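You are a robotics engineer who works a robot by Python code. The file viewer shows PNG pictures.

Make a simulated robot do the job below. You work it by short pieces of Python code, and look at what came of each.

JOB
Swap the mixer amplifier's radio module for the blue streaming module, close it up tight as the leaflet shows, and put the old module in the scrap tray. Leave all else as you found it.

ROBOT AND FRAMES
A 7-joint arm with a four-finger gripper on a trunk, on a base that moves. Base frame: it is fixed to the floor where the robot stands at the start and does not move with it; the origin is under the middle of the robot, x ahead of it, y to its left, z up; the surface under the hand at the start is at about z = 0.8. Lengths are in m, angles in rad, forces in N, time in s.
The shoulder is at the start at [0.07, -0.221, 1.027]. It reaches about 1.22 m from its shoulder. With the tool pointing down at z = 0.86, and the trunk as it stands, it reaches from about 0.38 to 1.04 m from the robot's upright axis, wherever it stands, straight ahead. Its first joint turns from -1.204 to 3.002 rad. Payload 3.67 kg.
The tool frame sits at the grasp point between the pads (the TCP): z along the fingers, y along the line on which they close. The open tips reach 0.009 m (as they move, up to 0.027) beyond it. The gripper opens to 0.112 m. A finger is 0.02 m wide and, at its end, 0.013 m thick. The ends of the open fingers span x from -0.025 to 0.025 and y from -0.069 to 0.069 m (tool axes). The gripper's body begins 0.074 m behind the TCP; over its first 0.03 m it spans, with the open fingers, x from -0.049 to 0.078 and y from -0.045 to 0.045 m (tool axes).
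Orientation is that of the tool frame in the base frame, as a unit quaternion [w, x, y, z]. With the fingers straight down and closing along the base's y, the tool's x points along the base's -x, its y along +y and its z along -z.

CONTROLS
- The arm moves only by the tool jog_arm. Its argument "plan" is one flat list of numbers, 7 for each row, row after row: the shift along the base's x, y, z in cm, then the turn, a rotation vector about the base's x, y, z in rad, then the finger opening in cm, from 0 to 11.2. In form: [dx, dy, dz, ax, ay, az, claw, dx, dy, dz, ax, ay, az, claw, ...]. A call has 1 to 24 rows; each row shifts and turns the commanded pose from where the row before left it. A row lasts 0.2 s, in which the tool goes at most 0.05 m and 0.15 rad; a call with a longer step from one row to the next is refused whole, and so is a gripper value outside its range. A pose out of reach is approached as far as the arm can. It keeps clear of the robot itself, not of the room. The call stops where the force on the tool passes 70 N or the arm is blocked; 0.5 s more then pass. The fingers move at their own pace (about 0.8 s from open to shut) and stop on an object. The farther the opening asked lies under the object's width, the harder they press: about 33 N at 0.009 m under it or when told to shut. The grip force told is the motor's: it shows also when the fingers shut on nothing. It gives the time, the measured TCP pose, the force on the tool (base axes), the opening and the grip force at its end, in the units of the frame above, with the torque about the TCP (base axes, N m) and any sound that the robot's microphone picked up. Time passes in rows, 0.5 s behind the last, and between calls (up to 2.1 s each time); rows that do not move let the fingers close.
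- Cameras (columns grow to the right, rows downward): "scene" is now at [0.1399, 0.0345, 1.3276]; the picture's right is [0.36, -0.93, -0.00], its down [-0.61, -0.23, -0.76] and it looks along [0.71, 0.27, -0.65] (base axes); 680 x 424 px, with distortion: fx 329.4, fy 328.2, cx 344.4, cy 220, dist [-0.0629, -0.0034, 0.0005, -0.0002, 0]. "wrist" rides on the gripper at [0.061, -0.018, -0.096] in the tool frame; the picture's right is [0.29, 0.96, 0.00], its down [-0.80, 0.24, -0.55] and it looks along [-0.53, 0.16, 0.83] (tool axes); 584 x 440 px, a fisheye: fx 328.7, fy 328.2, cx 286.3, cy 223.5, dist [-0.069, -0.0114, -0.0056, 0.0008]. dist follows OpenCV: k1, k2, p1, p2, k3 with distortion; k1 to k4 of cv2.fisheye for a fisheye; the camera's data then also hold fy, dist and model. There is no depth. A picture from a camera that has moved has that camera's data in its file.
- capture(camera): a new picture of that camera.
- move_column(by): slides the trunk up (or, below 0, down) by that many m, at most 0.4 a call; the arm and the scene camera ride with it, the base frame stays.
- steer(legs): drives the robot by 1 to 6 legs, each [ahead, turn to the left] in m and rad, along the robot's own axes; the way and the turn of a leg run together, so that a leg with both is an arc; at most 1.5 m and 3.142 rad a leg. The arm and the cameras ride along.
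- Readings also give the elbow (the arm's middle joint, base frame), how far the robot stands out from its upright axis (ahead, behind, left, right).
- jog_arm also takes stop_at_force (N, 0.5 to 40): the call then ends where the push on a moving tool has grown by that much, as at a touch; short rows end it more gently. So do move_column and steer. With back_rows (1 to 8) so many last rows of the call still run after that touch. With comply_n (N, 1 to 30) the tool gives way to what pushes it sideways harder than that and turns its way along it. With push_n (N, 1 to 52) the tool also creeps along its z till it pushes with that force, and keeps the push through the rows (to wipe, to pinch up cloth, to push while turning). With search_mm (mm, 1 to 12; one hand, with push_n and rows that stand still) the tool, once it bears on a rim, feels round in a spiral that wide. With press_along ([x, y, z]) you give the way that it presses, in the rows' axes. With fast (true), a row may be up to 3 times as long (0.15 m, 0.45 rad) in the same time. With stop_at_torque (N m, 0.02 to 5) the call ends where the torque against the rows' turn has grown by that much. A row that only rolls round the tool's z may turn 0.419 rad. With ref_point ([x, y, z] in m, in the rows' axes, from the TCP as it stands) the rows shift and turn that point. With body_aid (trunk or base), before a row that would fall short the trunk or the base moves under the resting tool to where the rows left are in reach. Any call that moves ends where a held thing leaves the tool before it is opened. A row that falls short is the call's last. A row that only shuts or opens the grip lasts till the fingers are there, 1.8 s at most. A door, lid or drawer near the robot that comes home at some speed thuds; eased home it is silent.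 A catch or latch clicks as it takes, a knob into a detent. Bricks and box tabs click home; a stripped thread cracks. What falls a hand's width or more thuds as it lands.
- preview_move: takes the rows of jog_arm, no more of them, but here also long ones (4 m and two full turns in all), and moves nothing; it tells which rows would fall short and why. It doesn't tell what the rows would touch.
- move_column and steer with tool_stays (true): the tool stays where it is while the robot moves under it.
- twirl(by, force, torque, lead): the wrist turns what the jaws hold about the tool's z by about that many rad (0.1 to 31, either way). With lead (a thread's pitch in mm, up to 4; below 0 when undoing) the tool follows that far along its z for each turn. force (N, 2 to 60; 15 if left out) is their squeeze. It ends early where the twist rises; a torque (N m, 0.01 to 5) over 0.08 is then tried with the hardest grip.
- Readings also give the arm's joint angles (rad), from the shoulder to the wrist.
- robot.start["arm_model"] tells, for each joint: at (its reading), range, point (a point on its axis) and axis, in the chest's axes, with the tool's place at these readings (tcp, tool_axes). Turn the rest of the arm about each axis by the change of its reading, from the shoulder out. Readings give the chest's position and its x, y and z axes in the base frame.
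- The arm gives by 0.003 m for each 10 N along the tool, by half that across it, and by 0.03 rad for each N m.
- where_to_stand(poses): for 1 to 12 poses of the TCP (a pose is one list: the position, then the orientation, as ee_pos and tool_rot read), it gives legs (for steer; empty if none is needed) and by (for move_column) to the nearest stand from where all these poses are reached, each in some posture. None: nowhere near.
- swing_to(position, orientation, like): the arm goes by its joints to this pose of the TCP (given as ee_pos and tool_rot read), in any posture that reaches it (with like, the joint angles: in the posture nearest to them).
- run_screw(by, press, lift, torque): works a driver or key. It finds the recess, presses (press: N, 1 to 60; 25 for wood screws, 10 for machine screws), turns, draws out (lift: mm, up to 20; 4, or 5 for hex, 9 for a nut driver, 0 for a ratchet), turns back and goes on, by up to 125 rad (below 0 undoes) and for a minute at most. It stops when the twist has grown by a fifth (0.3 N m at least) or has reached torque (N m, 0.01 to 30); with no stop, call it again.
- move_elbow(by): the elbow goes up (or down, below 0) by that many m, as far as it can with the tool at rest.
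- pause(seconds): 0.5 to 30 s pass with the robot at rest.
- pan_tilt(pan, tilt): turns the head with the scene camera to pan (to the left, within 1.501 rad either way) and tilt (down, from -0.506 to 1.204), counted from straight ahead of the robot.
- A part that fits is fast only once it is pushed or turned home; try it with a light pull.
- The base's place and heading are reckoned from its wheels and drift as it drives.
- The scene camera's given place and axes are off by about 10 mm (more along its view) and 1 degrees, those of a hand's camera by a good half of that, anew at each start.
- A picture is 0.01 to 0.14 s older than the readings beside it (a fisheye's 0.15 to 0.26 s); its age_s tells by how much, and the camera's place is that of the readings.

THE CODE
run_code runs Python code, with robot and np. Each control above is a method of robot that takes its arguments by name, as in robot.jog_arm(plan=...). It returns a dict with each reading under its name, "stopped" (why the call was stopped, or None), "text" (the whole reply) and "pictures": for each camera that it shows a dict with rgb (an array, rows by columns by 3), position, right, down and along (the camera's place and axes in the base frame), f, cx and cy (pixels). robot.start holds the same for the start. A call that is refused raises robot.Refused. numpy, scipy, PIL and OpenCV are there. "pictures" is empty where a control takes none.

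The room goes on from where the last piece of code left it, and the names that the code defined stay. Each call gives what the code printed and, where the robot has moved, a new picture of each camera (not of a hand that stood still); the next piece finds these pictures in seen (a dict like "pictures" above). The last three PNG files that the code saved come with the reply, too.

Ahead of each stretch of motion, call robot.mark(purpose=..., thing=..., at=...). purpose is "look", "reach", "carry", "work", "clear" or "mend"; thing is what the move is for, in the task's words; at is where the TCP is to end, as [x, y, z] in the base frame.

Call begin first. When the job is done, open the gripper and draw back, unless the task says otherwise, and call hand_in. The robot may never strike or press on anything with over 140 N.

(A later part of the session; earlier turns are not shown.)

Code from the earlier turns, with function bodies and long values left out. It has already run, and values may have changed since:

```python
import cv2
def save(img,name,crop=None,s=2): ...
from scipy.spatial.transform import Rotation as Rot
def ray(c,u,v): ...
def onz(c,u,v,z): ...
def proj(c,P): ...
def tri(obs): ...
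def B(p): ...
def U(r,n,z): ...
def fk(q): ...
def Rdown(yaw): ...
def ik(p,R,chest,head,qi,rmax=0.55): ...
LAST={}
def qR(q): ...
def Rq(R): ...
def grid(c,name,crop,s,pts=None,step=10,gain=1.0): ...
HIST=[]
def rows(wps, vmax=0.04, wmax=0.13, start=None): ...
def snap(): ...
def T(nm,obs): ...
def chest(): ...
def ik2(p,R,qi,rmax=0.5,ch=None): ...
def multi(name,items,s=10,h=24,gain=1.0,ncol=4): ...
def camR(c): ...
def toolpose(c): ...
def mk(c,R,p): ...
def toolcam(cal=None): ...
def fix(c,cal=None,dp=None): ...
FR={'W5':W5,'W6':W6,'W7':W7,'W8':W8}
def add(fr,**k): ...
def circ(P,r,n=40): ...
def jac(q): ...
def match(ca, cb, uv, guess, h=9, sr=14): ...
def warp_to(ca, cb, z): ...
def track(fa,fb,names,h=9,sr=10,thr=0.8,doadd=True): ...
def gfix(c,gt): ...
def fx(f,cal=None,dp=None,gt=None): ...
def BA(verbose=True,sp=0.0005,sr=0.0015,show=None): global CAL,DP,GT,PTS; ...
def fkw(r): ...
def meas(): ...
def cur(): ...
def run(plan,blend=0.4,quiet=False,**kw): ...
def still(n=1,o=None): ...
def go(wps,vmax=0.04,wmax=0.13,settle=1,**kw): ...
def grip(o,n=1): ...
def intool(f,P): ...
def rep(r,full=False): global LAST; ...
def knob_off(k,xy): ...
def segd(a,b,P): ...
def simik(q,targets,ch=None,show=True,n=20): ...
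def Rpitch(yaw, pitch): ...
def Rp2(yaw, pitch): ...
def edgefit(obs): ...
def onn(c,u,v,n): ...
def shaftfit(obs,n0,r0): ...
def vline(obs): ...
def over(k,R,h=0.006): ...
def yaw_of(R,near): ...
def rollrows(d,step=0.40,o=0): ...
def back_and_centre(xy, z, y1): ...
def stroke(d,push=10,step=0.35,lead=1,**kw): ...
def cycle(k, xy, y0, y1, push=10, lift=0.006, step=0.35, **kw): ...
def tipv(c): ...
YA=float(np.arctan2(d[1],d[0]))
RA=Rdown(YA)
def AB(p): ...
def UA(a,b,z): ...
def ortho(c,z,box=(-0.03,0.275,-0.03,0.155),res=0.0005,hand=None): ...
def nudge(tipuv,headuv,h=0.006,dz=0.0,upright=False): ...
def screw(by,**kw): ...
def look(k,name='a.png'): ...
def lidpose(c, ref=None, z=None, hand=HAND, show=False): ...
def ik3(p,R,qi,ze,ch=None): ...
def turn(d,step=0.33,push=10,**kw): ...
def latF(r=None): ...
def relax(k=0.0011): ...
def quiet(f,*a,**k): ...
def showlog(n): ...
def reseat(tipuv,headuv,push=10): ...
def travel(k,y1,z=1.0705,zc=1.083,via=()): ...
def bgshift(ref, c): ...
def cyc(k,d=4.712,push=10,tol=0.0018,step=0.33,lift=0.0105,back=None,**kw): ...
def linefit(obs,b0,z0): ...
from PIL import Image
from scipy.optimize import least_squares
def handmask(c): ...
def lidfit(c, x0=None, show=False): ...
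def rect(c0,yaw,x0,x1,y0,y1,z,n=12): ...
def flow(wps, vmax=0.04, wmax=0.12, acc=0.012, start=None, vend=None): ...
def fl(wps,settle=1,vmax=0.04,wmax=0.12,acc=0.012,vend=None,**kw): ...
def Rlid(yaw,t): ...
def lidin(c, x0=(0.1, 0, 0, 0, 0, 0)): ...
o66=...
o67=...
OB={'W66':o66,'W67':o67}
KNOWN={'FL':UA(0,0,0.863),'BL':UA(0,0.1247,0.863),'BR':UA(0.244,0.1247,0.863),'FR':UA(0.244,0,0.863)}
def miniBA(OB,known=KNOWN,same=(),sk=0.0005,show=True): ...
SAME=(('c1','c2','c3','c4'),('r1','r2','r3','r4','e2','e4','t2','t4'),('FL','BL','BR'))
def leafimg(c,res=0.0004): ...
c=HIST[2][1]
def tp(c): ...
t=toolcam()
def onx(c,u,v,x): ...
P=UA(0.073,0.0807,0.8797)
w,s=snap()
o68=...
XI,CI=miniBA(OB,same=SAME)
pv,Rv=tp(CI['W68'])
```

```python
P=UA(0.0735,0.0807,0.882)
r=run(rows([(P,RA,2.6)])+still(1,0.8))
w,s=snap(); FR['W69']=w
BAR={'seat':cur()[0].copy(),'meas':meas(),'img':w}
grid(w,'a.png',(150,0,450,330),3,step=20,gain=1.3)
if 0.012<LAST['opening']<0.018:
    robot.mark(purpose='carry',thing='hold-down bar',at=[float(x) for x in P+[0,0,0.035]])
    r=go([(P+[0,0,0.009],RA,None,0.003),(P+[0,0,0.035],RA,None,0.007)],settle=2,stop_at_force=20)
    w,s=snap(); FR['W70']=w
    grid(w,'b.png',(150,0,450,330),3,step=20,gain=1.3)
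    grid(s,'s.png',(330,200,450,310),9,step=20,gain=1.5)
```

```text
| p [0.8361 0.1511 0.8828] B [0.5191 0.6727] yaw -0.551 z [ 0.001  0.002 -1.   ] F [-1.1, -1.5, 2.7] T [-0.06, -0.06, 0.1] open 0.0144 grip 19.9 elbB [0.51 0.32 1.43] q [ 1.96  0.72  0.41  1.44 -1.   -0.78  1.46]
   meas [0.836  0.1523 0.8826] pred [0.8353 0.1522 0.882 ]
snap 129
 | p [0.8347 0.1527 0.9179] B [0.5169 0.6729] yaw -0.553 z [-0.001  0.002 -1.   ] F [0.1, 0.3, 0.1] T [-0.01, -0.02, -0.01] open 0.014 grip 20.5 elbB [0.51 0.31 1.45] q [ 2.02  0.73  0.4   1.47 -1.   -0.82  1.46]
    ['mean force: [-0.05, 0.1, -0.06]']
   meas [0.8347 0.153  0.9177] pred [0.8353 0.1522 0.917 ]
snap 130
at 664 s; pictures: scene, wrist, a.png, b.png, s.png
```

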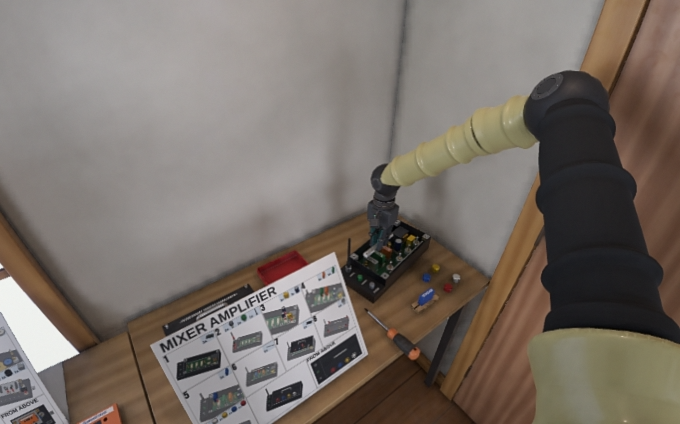

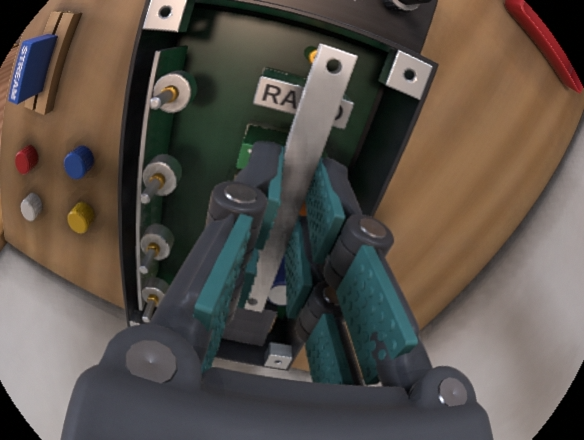

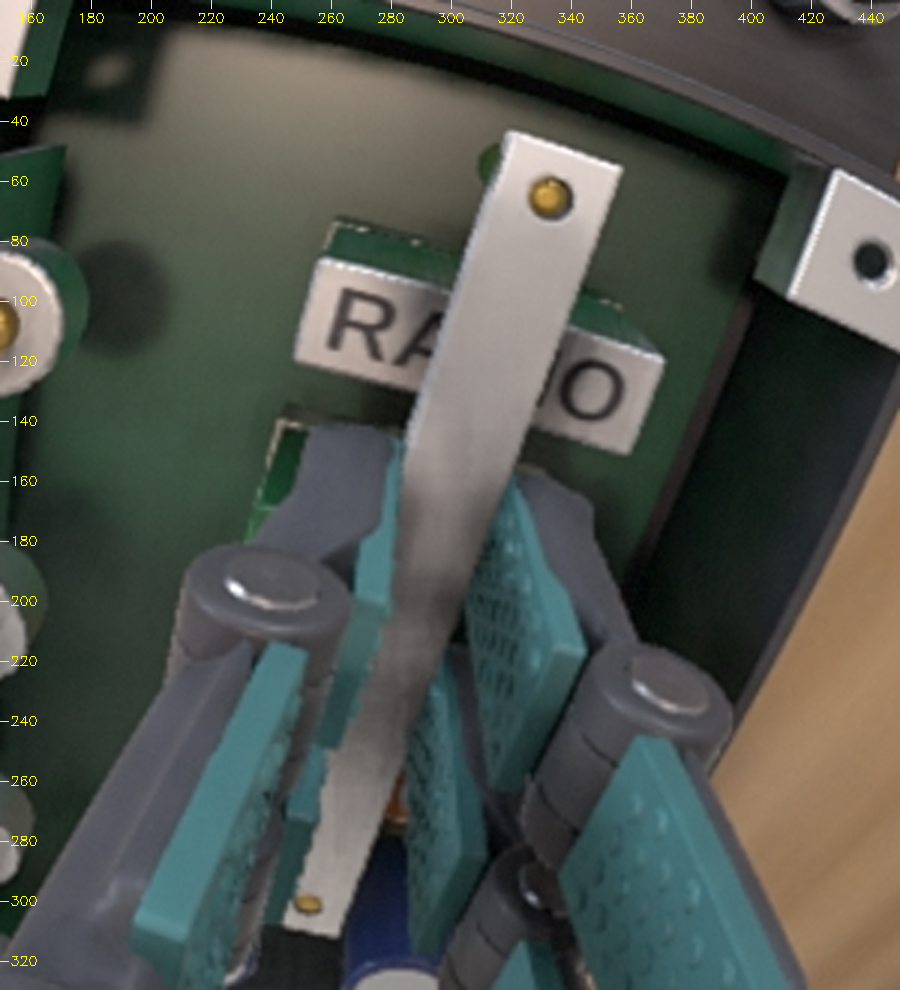

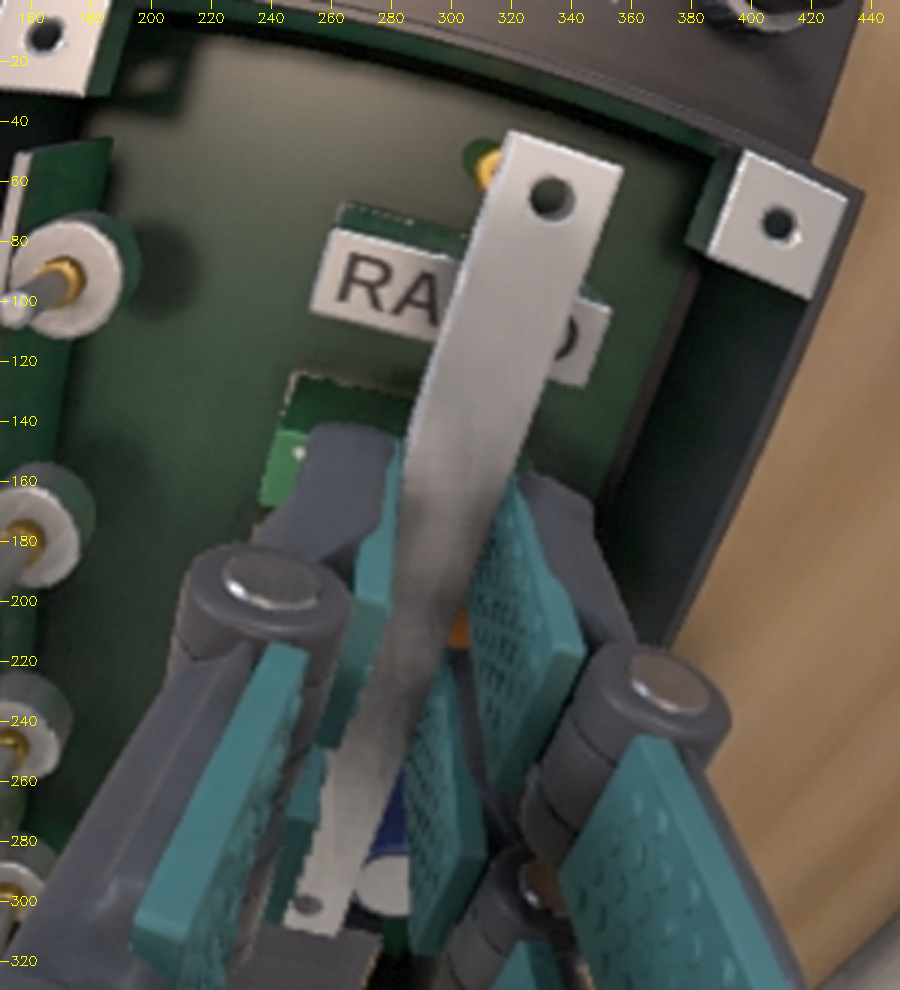

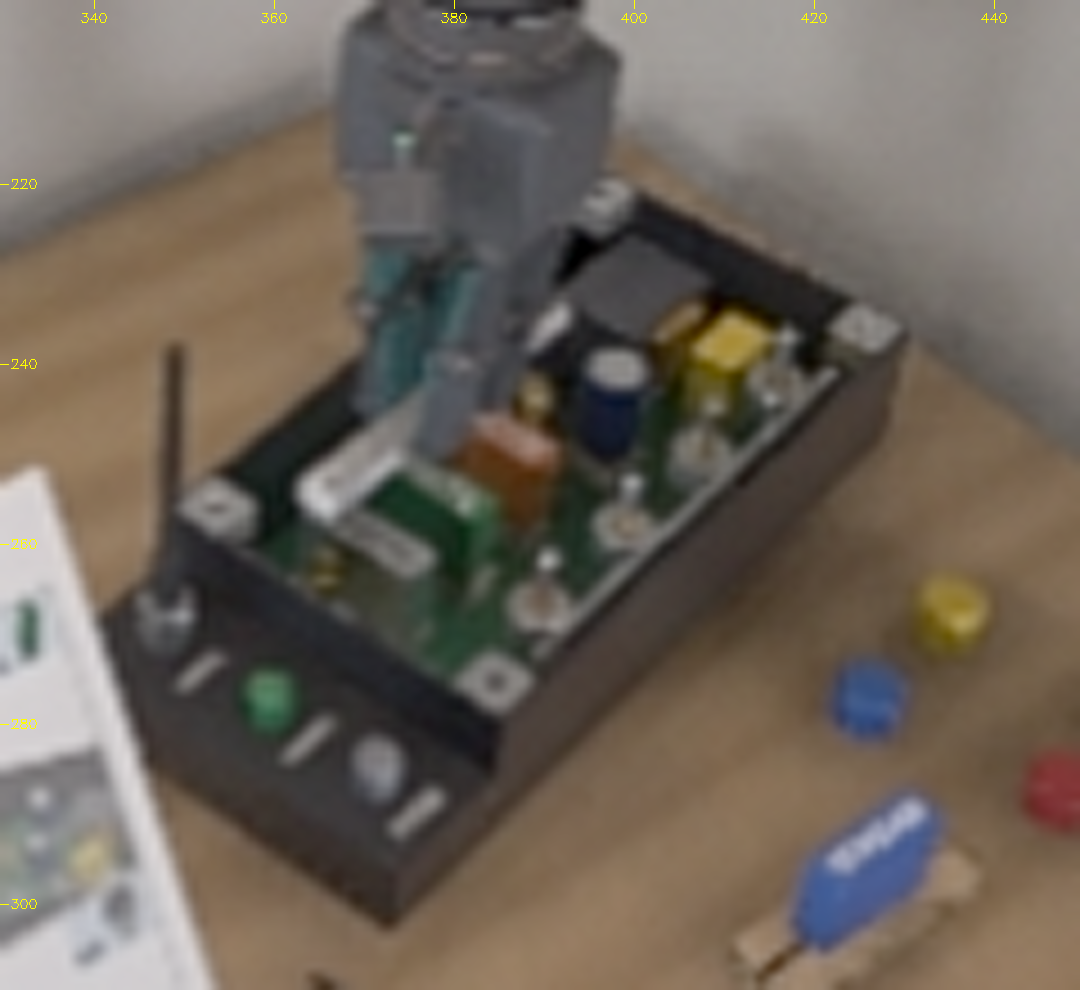

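```python
P=UA(0.0735,0.198,0.826)
robot.mark(purpose='carry',thing='hold-down bar',at=[float(x) for x in P])
fl([(UA(0.0735,0.13,0.922),RA,None),(UA(0.0735,0.185,0.905),RA,None),(UA(0.0735,0.198,0.842),RA,None)],settle=0,vmax=0.035,acc=0.012,vend=0.006)
r=go([(UA(0.0735,0.198,0.834),RA,None,0.004),(UA(0.0735,0.198,0.824),RA,None,0.0015)],settle=1,stop_at_force=2.5)
w,s=snap(); FR['W71']=w
grid(w,'w.png',(0,0,584,440),2,step=50,gain=1.2)
```

```text
8 rows
 | p [0.8958 0.252  0.843 ] B [0.4957 0.7876] yaw -0.555 z [ 0.003  0.003 -1.   ] F [0.4, -0.5, -0.7] T [-0.03, -0.02, 0.04] open 0.014 grip 20.0 elbB [0.45 0.4  1.36] q [ 1.73  0.55  0.55  1.08 -0.87 -0.87  1.35]
   meas [0.8958 0.2518 0.8426] pred [0.8967 0.2521 0.842 ]
STOP stopped in row 10: the force on the tool changed by as much as was asked; the commanded pose now lies on the row's line, as far along as the tool got | p [0.8961 0.2525 0.8269] B [0.4956 0.7881] yaw -0.549 z [-0.001 -0.002 -1.   ] F [-0.4, 0.3, -0.5] T [0.01, 0.0, 0.03] open 0.014 grip 20.1 elbB [0.45 0.41 1.34] q [ 1.7   0.54  0.55  1.05 -0.86 -0.87  1.33]
   meas [0.8965 0.2525 0.8276] pred [0.8967 0.2521 0.824 ]
snap 131
at 669 s; pictures: scene, wrist, w.png
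```

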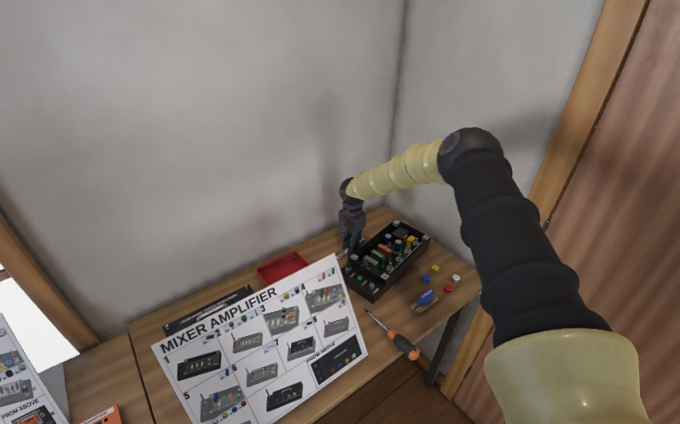

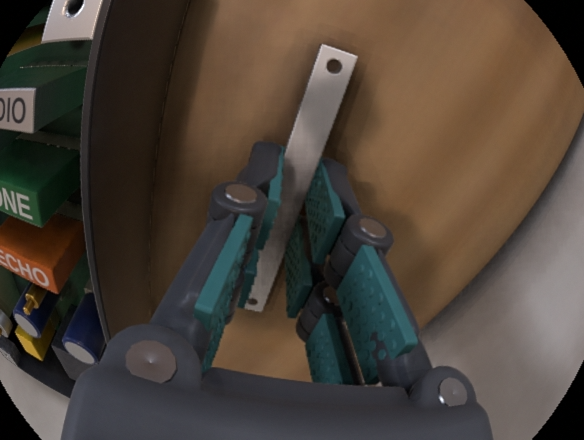

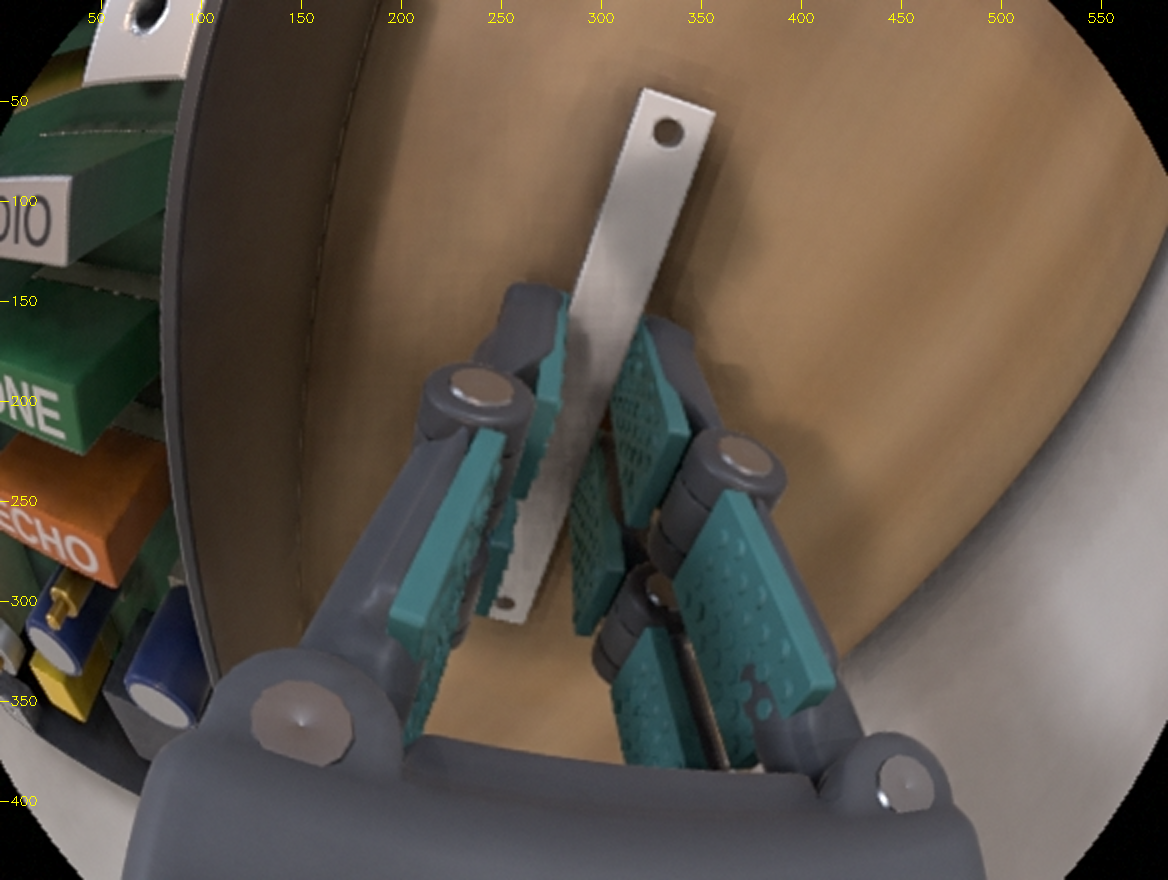

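```python
BAR['park']=meas()[0].copy(); BAR['parkimg']=w
p,R=cur()
robot.mark(purpose='clear',thing='hold-down bar',at=[float(x) for x in p+[0,0,0.06]])
grip(2.6)
w,s=snap(); FR['W72']=w
YM=YA+np.pi/2; RM=Rdown(YM)
P=UA(0.035,0.0808,0.915)
robot.mark(purpose='reach',thing='radio module',at=[float(x) for x in P])
p,R=cur()
path=[(p+[0,0,0.045],RA,2.6),(UA(0.072,0.185,0.92),Rdown(YA+0.15),2.6),(UA(0.055,0.125,0.94),Rdown(YA+0.9),2.3),(UA(0.038,0.085,0.93),Rdown(YM-0.1),2.3),(P,RM,2.3)]
simik(LAST['joint angles'],path)
fl(path,settle=2,vmax=0.04,wmax=0.145,acc=0.014)
w,s=snap(); FR['W73']=w
grid(FR['W72'],'a.png',(150,0,450,330),2,step=20,gain=1.3)
grid(w,'w.png',(0,0,584,440),2,step=50,gain=1.3)
```

```text
| p [0.8961 0.2527 0.8266] B [0.4955 0.7883] yaw -0.547 z [-0.001 -0.002 -1.   ] F [0.0, -0.9, -0.8] T [0.0, 0.02, 0.0] open 0.0254 grip 0.1 elbB [0.45 0.41 1.34] q [ 1.7   0.54  0.55  1.05 -0.86 -0.87  1.33]
    ['mean force: [-0.02, 0.57, 0.23]']
   meas [0.8965 0.2528 0.8273] pred [0.8965 0.2525 0.8276]
snap 132
[ 1.78  0.56  0.54  1.1  -0.86 -0.9   1.35] elb [0.45 0.4  1.37] maxr 0.45 fore 0.228 hand 0.292 lim 0.94 j6 0.87
[ 1.86  0.6   0.54  1.19 -0.9  -0.93  1.24] elb [0.47 0.38 1.41] maxr 0.47 fore 0.248 hand 0.284 lim 0.96 j6 0.90
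[ 1.95  0.74  0.57  1.41 -1.09 -0.93  0.62] elb [0.51 0.32 1.43] maxr 0.51 fore 0.262 hand 0.244 lim 1.01 j6 0.93
[ 1.97  0.82  0.59  1.54 -1.21 -0.93  0.15] elb [0.54 0.28 1.43] maxr 0.54 fore 0.236 hand 0.218 lim 0.98 j6 0.93
[ 1.95  0.83  0.6   1.54 -1.23 -0.91  0.06] elb [0.54 0.28 1.42] maxr 0.54 fore 0.227 hand 0.214 lim 0.97 j6 0.91
15 rows
 | p [0.8034 0.1733 0.9159] B [0.4799 0.6672] yaw 1.019 z [ 0.003 -0.001 -1.   ] F [0.9, 1.0, 0.5] T [-0.02, -0.02, -0.01] open 0.0223 grip 0.0 elbB [0.54 0.28 1.42] q [ 1.96  0.82  0.59  1.55 -1.23 -0.91  0.06]
    ['mean force: [0.15, 0.05, -0.18]']
   meas [0.8029 0.1726 0.9161] pred [0.8025 0.1725 0.915 ]
snap 133
at 673 s; pictures: scene, wrist, a.png, w.png
```

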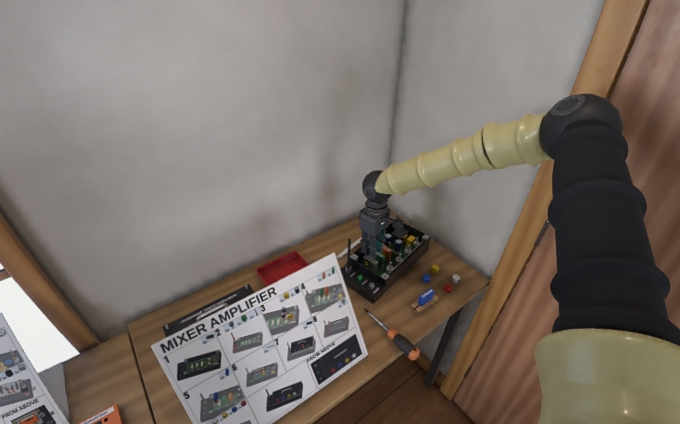

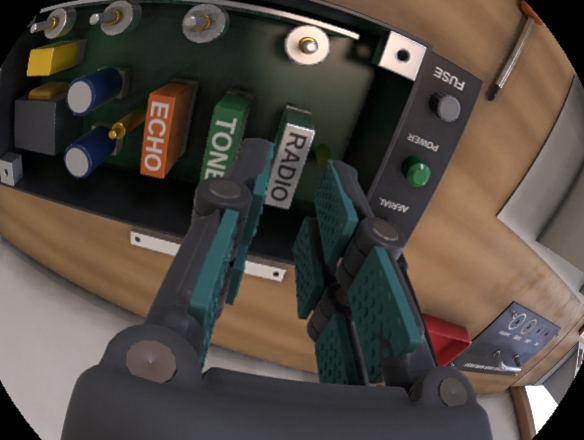

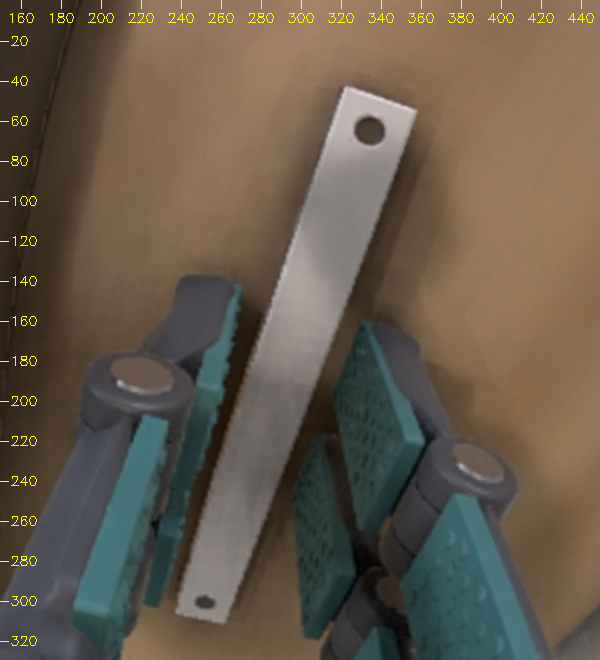

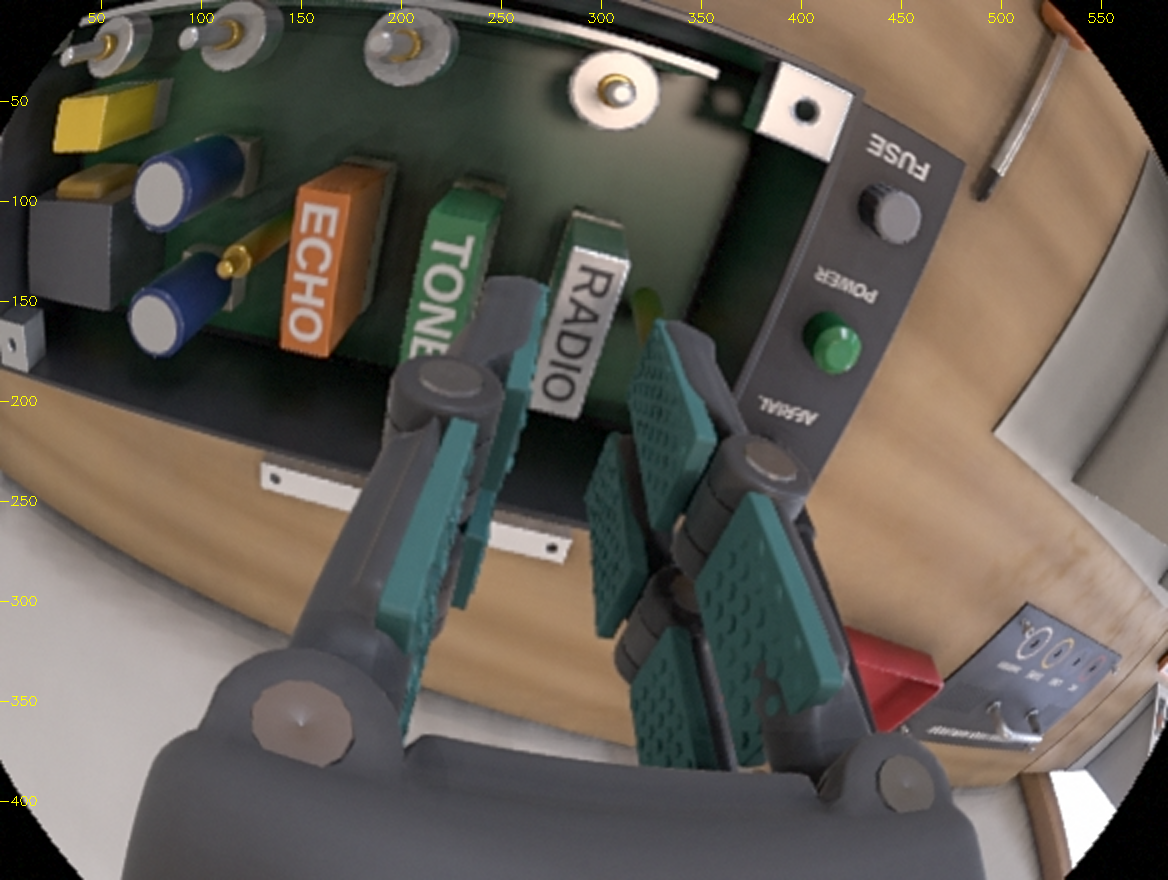

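```python
grid(w,'a.png',(255,90,355,215),8,step=10,gain=1.4)
grid(w,'b.png',(90,70,210,190),8,step=10,gain=1.4)
c=fix(w)
multi('m.png',[(w,*proj(c,X)[0]) for X in (KNOWN['FL'],KNOWN['BR'],XI['r1'],XI['r2'],XI['r3'],XI['r4'],XI['e2'],XI['e4'])],s=10,h=24,gain=1.2)
```

```text
at 673 s; pictures: a.png, b.png, m.png
```

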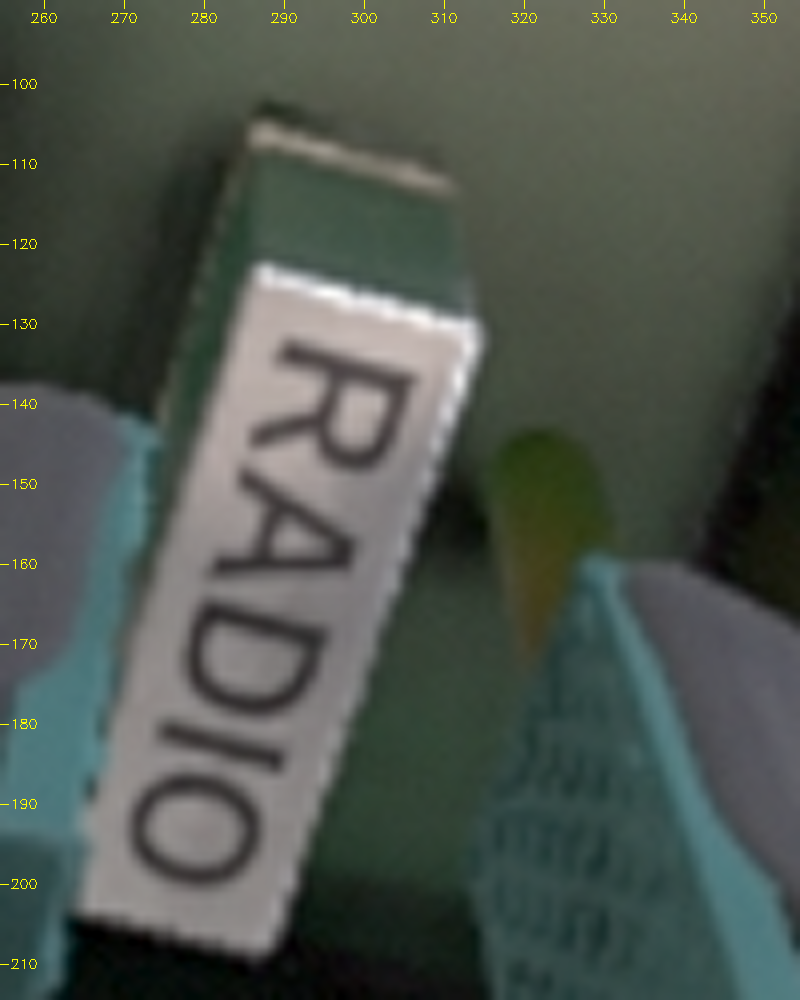

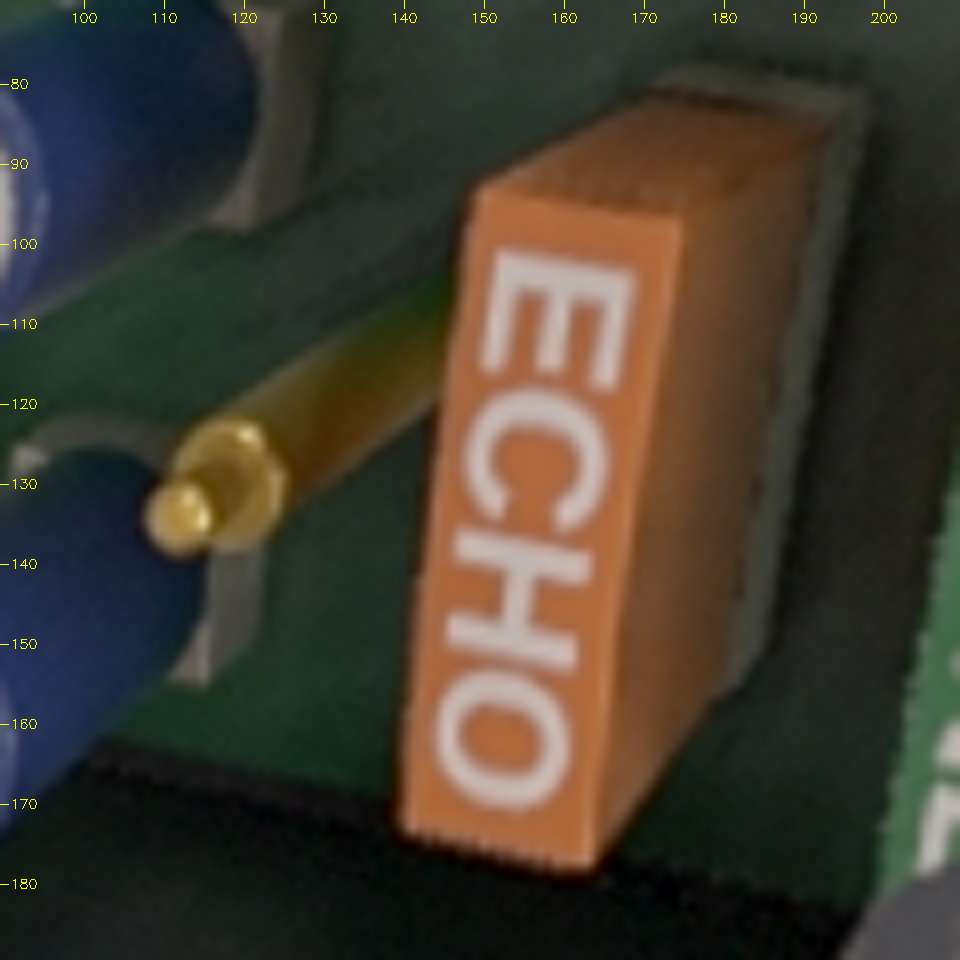

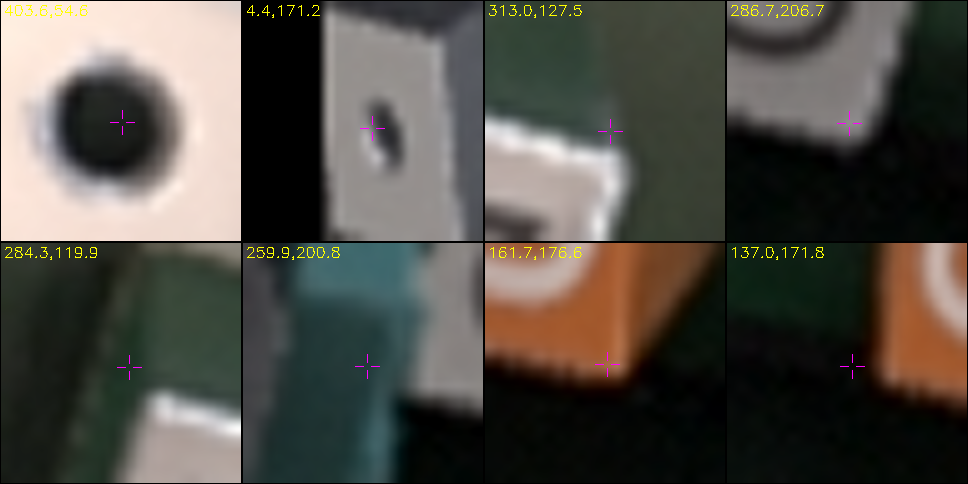

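```python
o73=dict(FL=(402.6,55.0),BR=(5.3,172),Or=(279,193),Oe=(152.3,162.3),r1=(315,129.8),r2=(288,209.3),r3=(286.5,122.3),r4=(263.8,203.6),e2=(163.3,178),e4=(139.8,173.5),pin2=(111.7,134.2))
o66.update(Or=(304.6,93.8),Oe=(280.5,167),r1=(261.6,74),r2=(316.8,88.5),r3=(257.5,89.4),r4=(311.7,104))
o67.update(Or=(334.8,111.6),Oe=(293,224.5),r1=(265.1,77.7),r2=(353.9,103.4),r3=(257.1,103.2),r4=(345,128.5))
o68.update(Or=(345.5,130.8),FL=(134.6,9.7),r1=(253.3,86.5),r2=(369.3,118.5),r3=(245.2,120.4),r4=(358.3,151.8),c1=(316.6,43.2),c2=(353.6,54.9),c3=(236.5,308.2),c4=(261.6,313.5))
OB['W73']=o73
multi('m.png',[(FR[f],*OB[f][k]) for f in OB for k in ('Or','Oe') if k in OB[f]],s=9,h=26,gain=1.2)
SAME=(('c1','c2','c3','c4'),('r1','r2','r3','r4','e2','e4','t2','t4','Or','Oe'),('FL','BL','BR'))
XI,CI=miniBA(OB,same=SAME)
c=CI['W73']; pv,Rv=tp(c); print('seen TCP',AB(pv).round(4),'meas',AB(meas()[0]).round(4), 'rot err',Rot.from_matrix(Rv@RM.T).as_rotvec())
Xp=XI['pin2']
def online(c,u,v,X0):
    r=least_squares(lambda z: proj(c,[X0[0],X0[1],z[0]])[0]-[u,v],[0.83]); return round(r.x[0],4),r.fun.round(1)
print('shoulder',online(c,117.7,130.3,Xp))
zs=online(c,117.7,130.3,Xp)[0]
print('post dia',np.linalg.norm(onz(c,119.3,122.3,zs)-onz(c,117,138.4,zs)),'pin dia',np.linalg.norm(onz(c,112.2,129.7,Xp[2])-onz(c,111.3,138.7,Xp[2])))
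print('radio bottom',online(c,286.6,107.6,XI['r3']),online(c,311,114.2,XI['r1']),'post base',online(c,322.5,151,XI['pin1']))
print('echo bottom',online(c,180,155,XI['e2']))
```

```text
W66 [-1.9  1.3 -1.3 -0.3 -0.5  0. ]
W67 [-0.2  0.3 -1.5 -0.9  0.   0.3]
W68 [ 2.3  1.8 -2.1 -1.1  0.7  2.3]
W73 [-2.4 -0.9 -0.6  0.4 -0.1 -0.2]
FL [  1.    0.4 862.6] BL [ -0.  124.4 862.6] BR [243.7 125.2 862.6] pin1 [  9.1  80.  864.2] pin2 [135.1  80.7 861.9] c1 [  2.3  73.  860.9] c2 [  2.2  87.6 860.9] c3 [143.7  73.9 860.9] c4 [144.   88.7 860.9] r1 [ 27.1  55.5 852.5] r2 [ 26.5 105.3 852.6] r3 [ 42.2  55.8 852.5] r4 [ 41.8 105.7 852.7] e2 [102.4 105.9 852.5] e4 [118.6 106.6 852.6] t2 [ 64.  105.2 852.6] t4 [ 80.2 105.9 852.6] Or [ 34.6  97.  852.6] Oe [110.6  96.8 852.6]
seen TCP [0.0359 0.0803 0.916 ] meas [0.0353 0.0811 0.9161] rot err [-0.0029 -0.0038 -0.0026]
shoulder (np.float64(0.8544), array([-0.2, -0.2]))
post dia 0.01019768670625367 pin dia 0.005487352646720427
radio bottom (np.float64(0.8183), array([0.3, 0. ])) (np.float64(0.8194), array([-0.4,  0.1])) post base (np.float64(0.8083), array([ 1. , -0.3]))
echo bottom (np.float64(0.8169), array([0.4, 0.3]))
at 673 s; pictures: m.png
```

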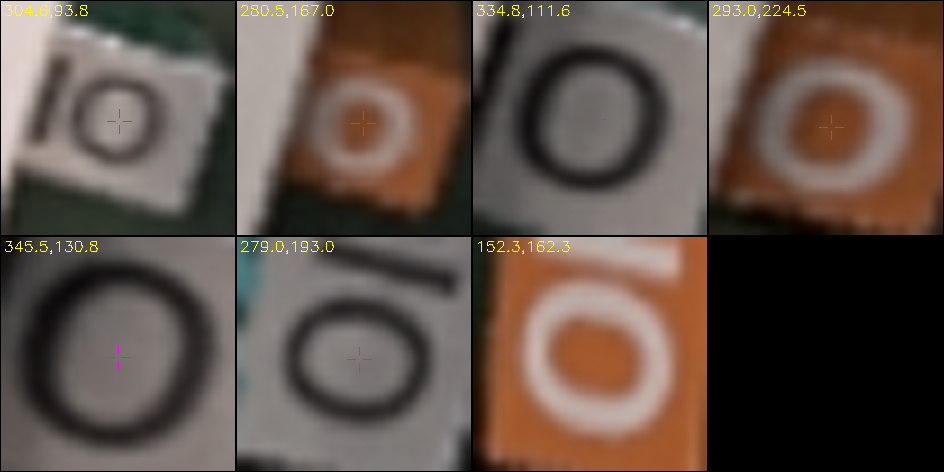

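```python
RM=Rdown(YM+0.008)
P=UA(0.0342,0.0810,0.863)
robot.mark(purpose='reach',thing='radio module',at=[float(x) for x in P])
r=go([(P+[0,0,0.03],RM,2.05,0.012)],settle=0)
r=go([(P,RM,2.05,0.005)],settle=1,stop_at_force=4)
w,s=snap(); FR['W74']=w
grid(w,'w.png',(150,30,450,330),3,step=20,gain=1.3)
```

```text
| p [0.8019 0.1719 0.8924] B [0.4797 0.6652] yaw 1.028 z [ 0.002  0.004 -1.   ] F [0.6, 0.4, 0.1] T [0.0, -0.04, -0.02] open 0.0201 grip 0.0 elbB [0.54 0.29 1.41] q [ 1.92  0.81  0.58  1.53 -1.23 -0.87  0.05]
   meas [0.8018 0.172  0.893 ] pred [0.8019 0.1731 0.893 ]
STOP stopped in row 5: the force on the tool changed by as much as was asked; the commanded pose now lies on the row's line, as far along as the tool got | p [0.8019 0.173  0.8802] B [0.479 0.666] yaw 1.028 z [ 0.002  0.001 -1.   ] F [-0.8, -1.9, 1.2] T [-0.04, 0.03, 0.0] open 0.0201 grip 0.0 elbB [0.54 0.29 1.41] q [ 1.89  0.81  0.59  1.52 -1.24 -0.86  0.05]
   meas [0.8018 0.1729 0.8804] pred [0.8019 0.1731 0.863 ]
snap 134
at 676 s; pictures: scene, wrist, w.png
```

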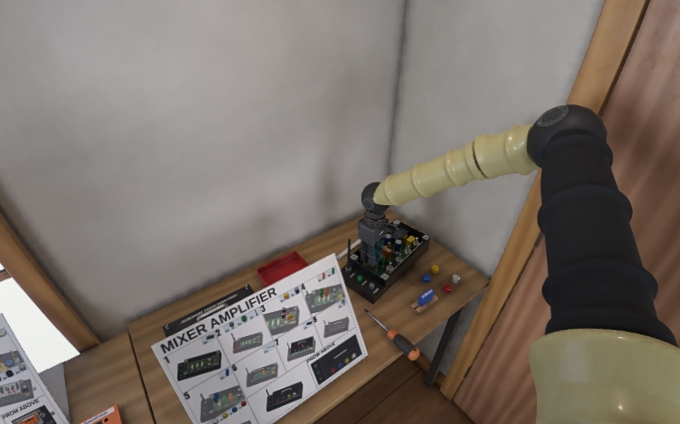

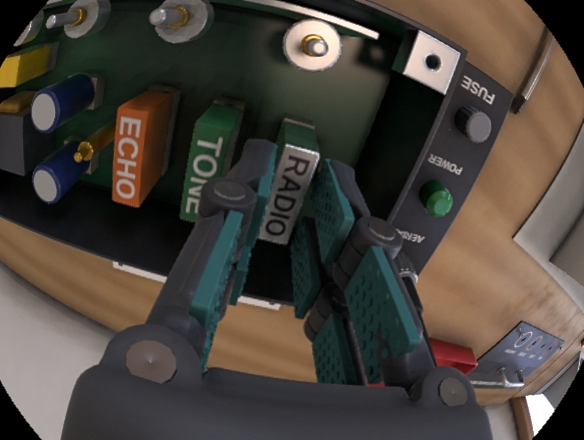

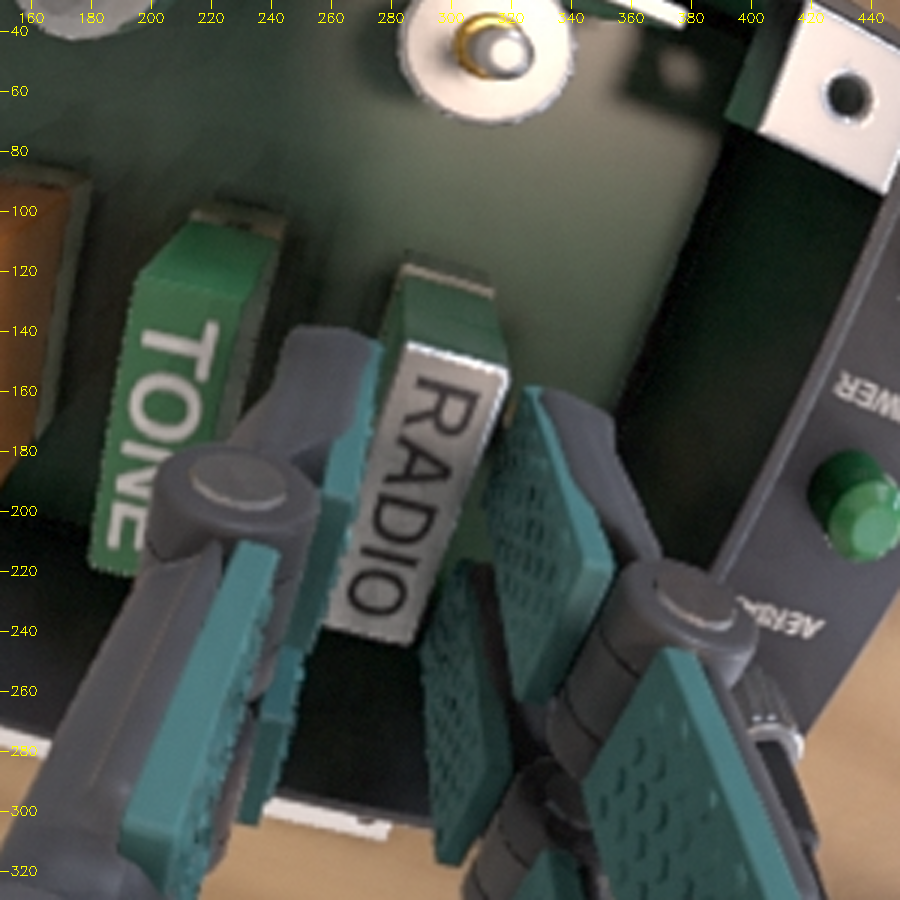

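```python
o74=dict(FL=(432.4,61.5),Or=(276,226.6),r1=(319.3,153),r2=(287.7,244.2),r3=(285.2,143.2),Oe=(123.3,188.3),pin2=(80,156.5))
multi('m.png',[(w,*o74[k]) for k in o74],s=9,h=26,gain=1.2)
OB['W74']=o74
XI,CI=miniBA(OB,same=SAME,show=False)
c=CI['W74']; pv,Rv=tp(c); print('seen TCP',AB(pv).round(4),'meas',AB(meas()[0]).round(4), 'rot err',Rot.from_matrix(Rv@RM.T).as_rotvec())
for k in ('pin1','r1','r2','r3','r4'): print(k,(AB(XI[k])*1000).round(1),(Rv.T@(XI[k]-pv)*1000).round(1))
t=toolcam(); t['rgb']=w['rgb']
def ony(c,u,v,y): d=ray(c,u,v); return c['position']+d*(y-c['position'][1])/d[1]
print([(ony(t,u,v,0.010)*1000).round(1) for u,v in ((325.5,158.5),(310.5,197),(304,217),(290,243),(343.5,218),(325,263))])
grid(w,'a.png',(280,140,380,270),8,step=10,gain=1.6)
```

```text
seen TCP [0.0348 0.0812 0.8805] meas [0.0342 0.0808 0.8804] rot err [-0.0006 -0.0033 -0.0024]
pin1 [  9.1  80.  864.3] [ 1.1 25.8 16.2]
r1 [ 27.1  55.5 852.7] [25.7  8.  27.8]
r2 [ 26.2 105.1 852.8] [-24.    8.6  27.8]
r3 [ 42.1  55.8 852.6] [25.5 -7.1 27.9]
r4 [ 41.6 105.6 852.8] [-24.3  -6.9  27.7]
[array([25.4, 10. , 23.7]), array([ 6.2, 10. , 24. ]), array([-3. , 10. , 21.8]), array([-23.7,  10. ,  28.9]), array([ 26.2,  10. , -22.2]), array([ 10.5,  10. , -24.3])]
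at 676 s; pictures: m.png, a.png
```

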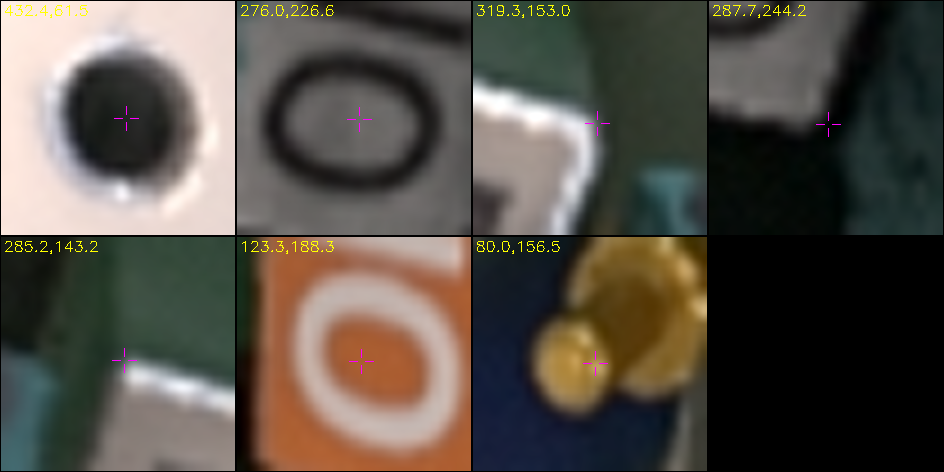

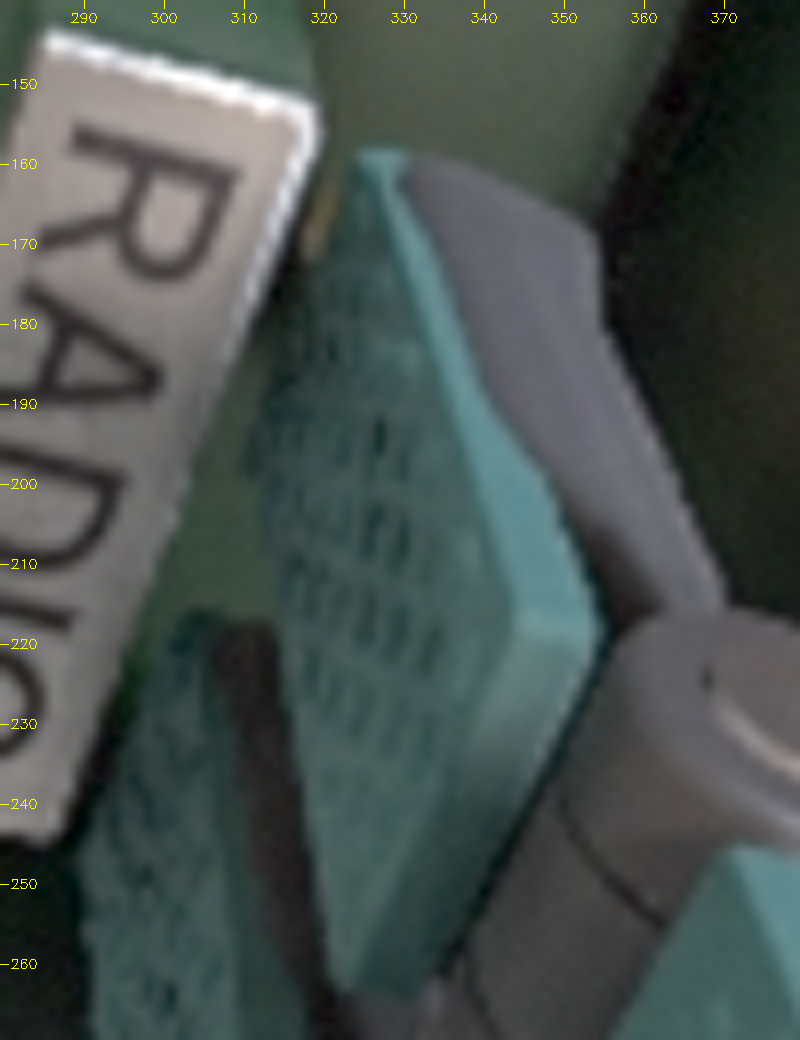

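```python
p,R=cur()
P=UA(0.0343,0.0797,0.863)
r=go([(UA(0.0343,0.0797,0.8808),RM,2.05),(P,RM,2.05,0.004)],settle=1,stop_at_force=6)
if not r['stopped']:
    grip(0.0)
w,s=snap(); FR['W75']=w
grid(w,'w.png',(150,30,450,330),3,step=20,gain=1.3)
print(AB(meas()[0]))
```

```text
| p [0.8015 0.1718 0.8611] B [0.4795 0.6648] yaw 1.028 z [ 0.002  0.004 -1.   ] F [-0.9, 0.7, -0.3] T [0.01, 0.04, 0.01] open 0.0201 grip 0.0 elbB [0.53 0.3  1.39] q [ 1.86  0.8   0.59  1.5  -1.24 -0.84  0.05]
   meas [0.8014 0.1716 0.8616] pred [0.8014 0.1719 0.863 ]
 | p [0.8019 0.1716 0.8613] B [0.4799 0.6649] yaw 1.028 z [ 0.001  0.003 -1.   ] F [-0.1, -0.2, -0.2] T [0.03, 0.05, 0.03] open 0.0159 grip 33.0 elbB [0.53 0.3  1.39] q [ 1.86  0.8   0.59  1.5  -1.23 -0.84  0.05]
    ['mean force: [-0.55, 0.15, 0.53]']
   meas [0.8023 0.1718 0.8625] pred [0.8014 0.1718 0.8624]
snap 135
[0.0352 0.0801 0.8625]
at 678 s; pictures: scene, wrist, w.png
```

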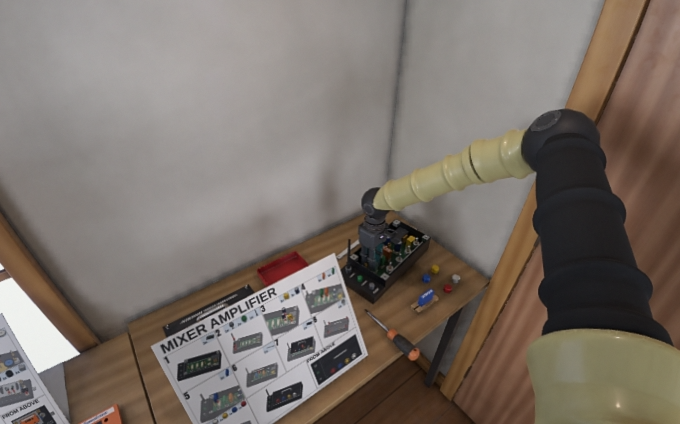

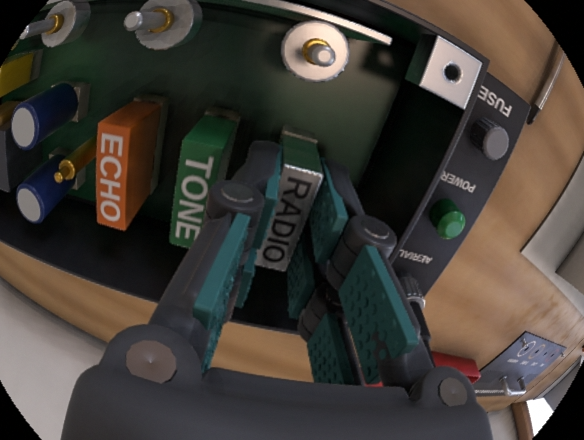

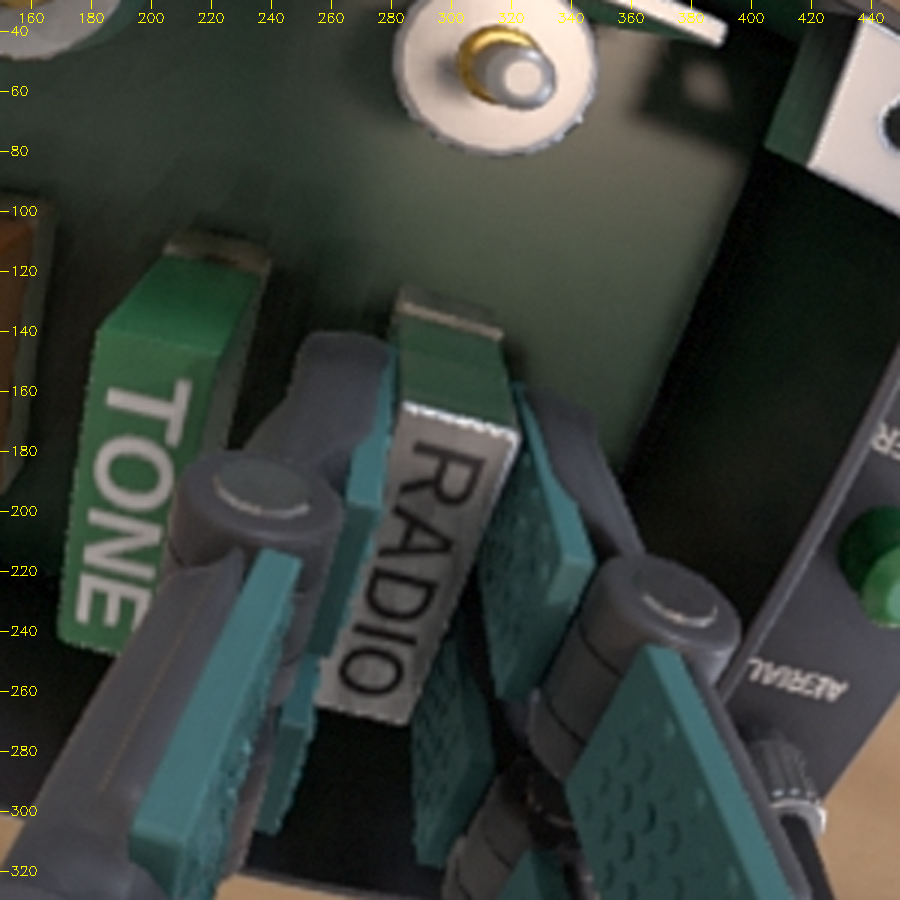

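```python
MOD={'seat':cur()[0].copy(),'meas':meas(),'R':RM.copy(),'img':w}
p=MOD['seat']
robot.mark(purpose='work',thing='radio module',at=[float(x) for x in p+[0,0,0.03]])
r=go([(p+[0,0,0.014],RM,None,0.0035),(p+[0,0,0.032],RM,None,0.006)],settle=1,stop_at_force=35)
w,s=snap(); FR['W76']=w
grid(w,'w.png',(150,30,450,330),3,step=20,gain=1.3)
print(AB(meas()[0]))
```

```text
| p [0.8026 0.1716 0.8935] B [0.4805 0.6654] yaw 1.028 z [ 0.001  0.003 -1.   ] F [-0.5, -0.4, -0.6] T [-0.02, 0.01, 0.0] open 0.0159 grip 32.8 elbB [0.54 0.29 1.41] q [ 1.91  0.82  0.6   1.53 -1.24 -0.88  0.05]
    ['heard: pop']
   meas [0.8027 0.1713 0.8935] pred [0.8014 0.1718 0.8944]
snap 136
[0.0358 0.0799 0.8935]
at 680 s; pictures: scene, wrist, w.png
```

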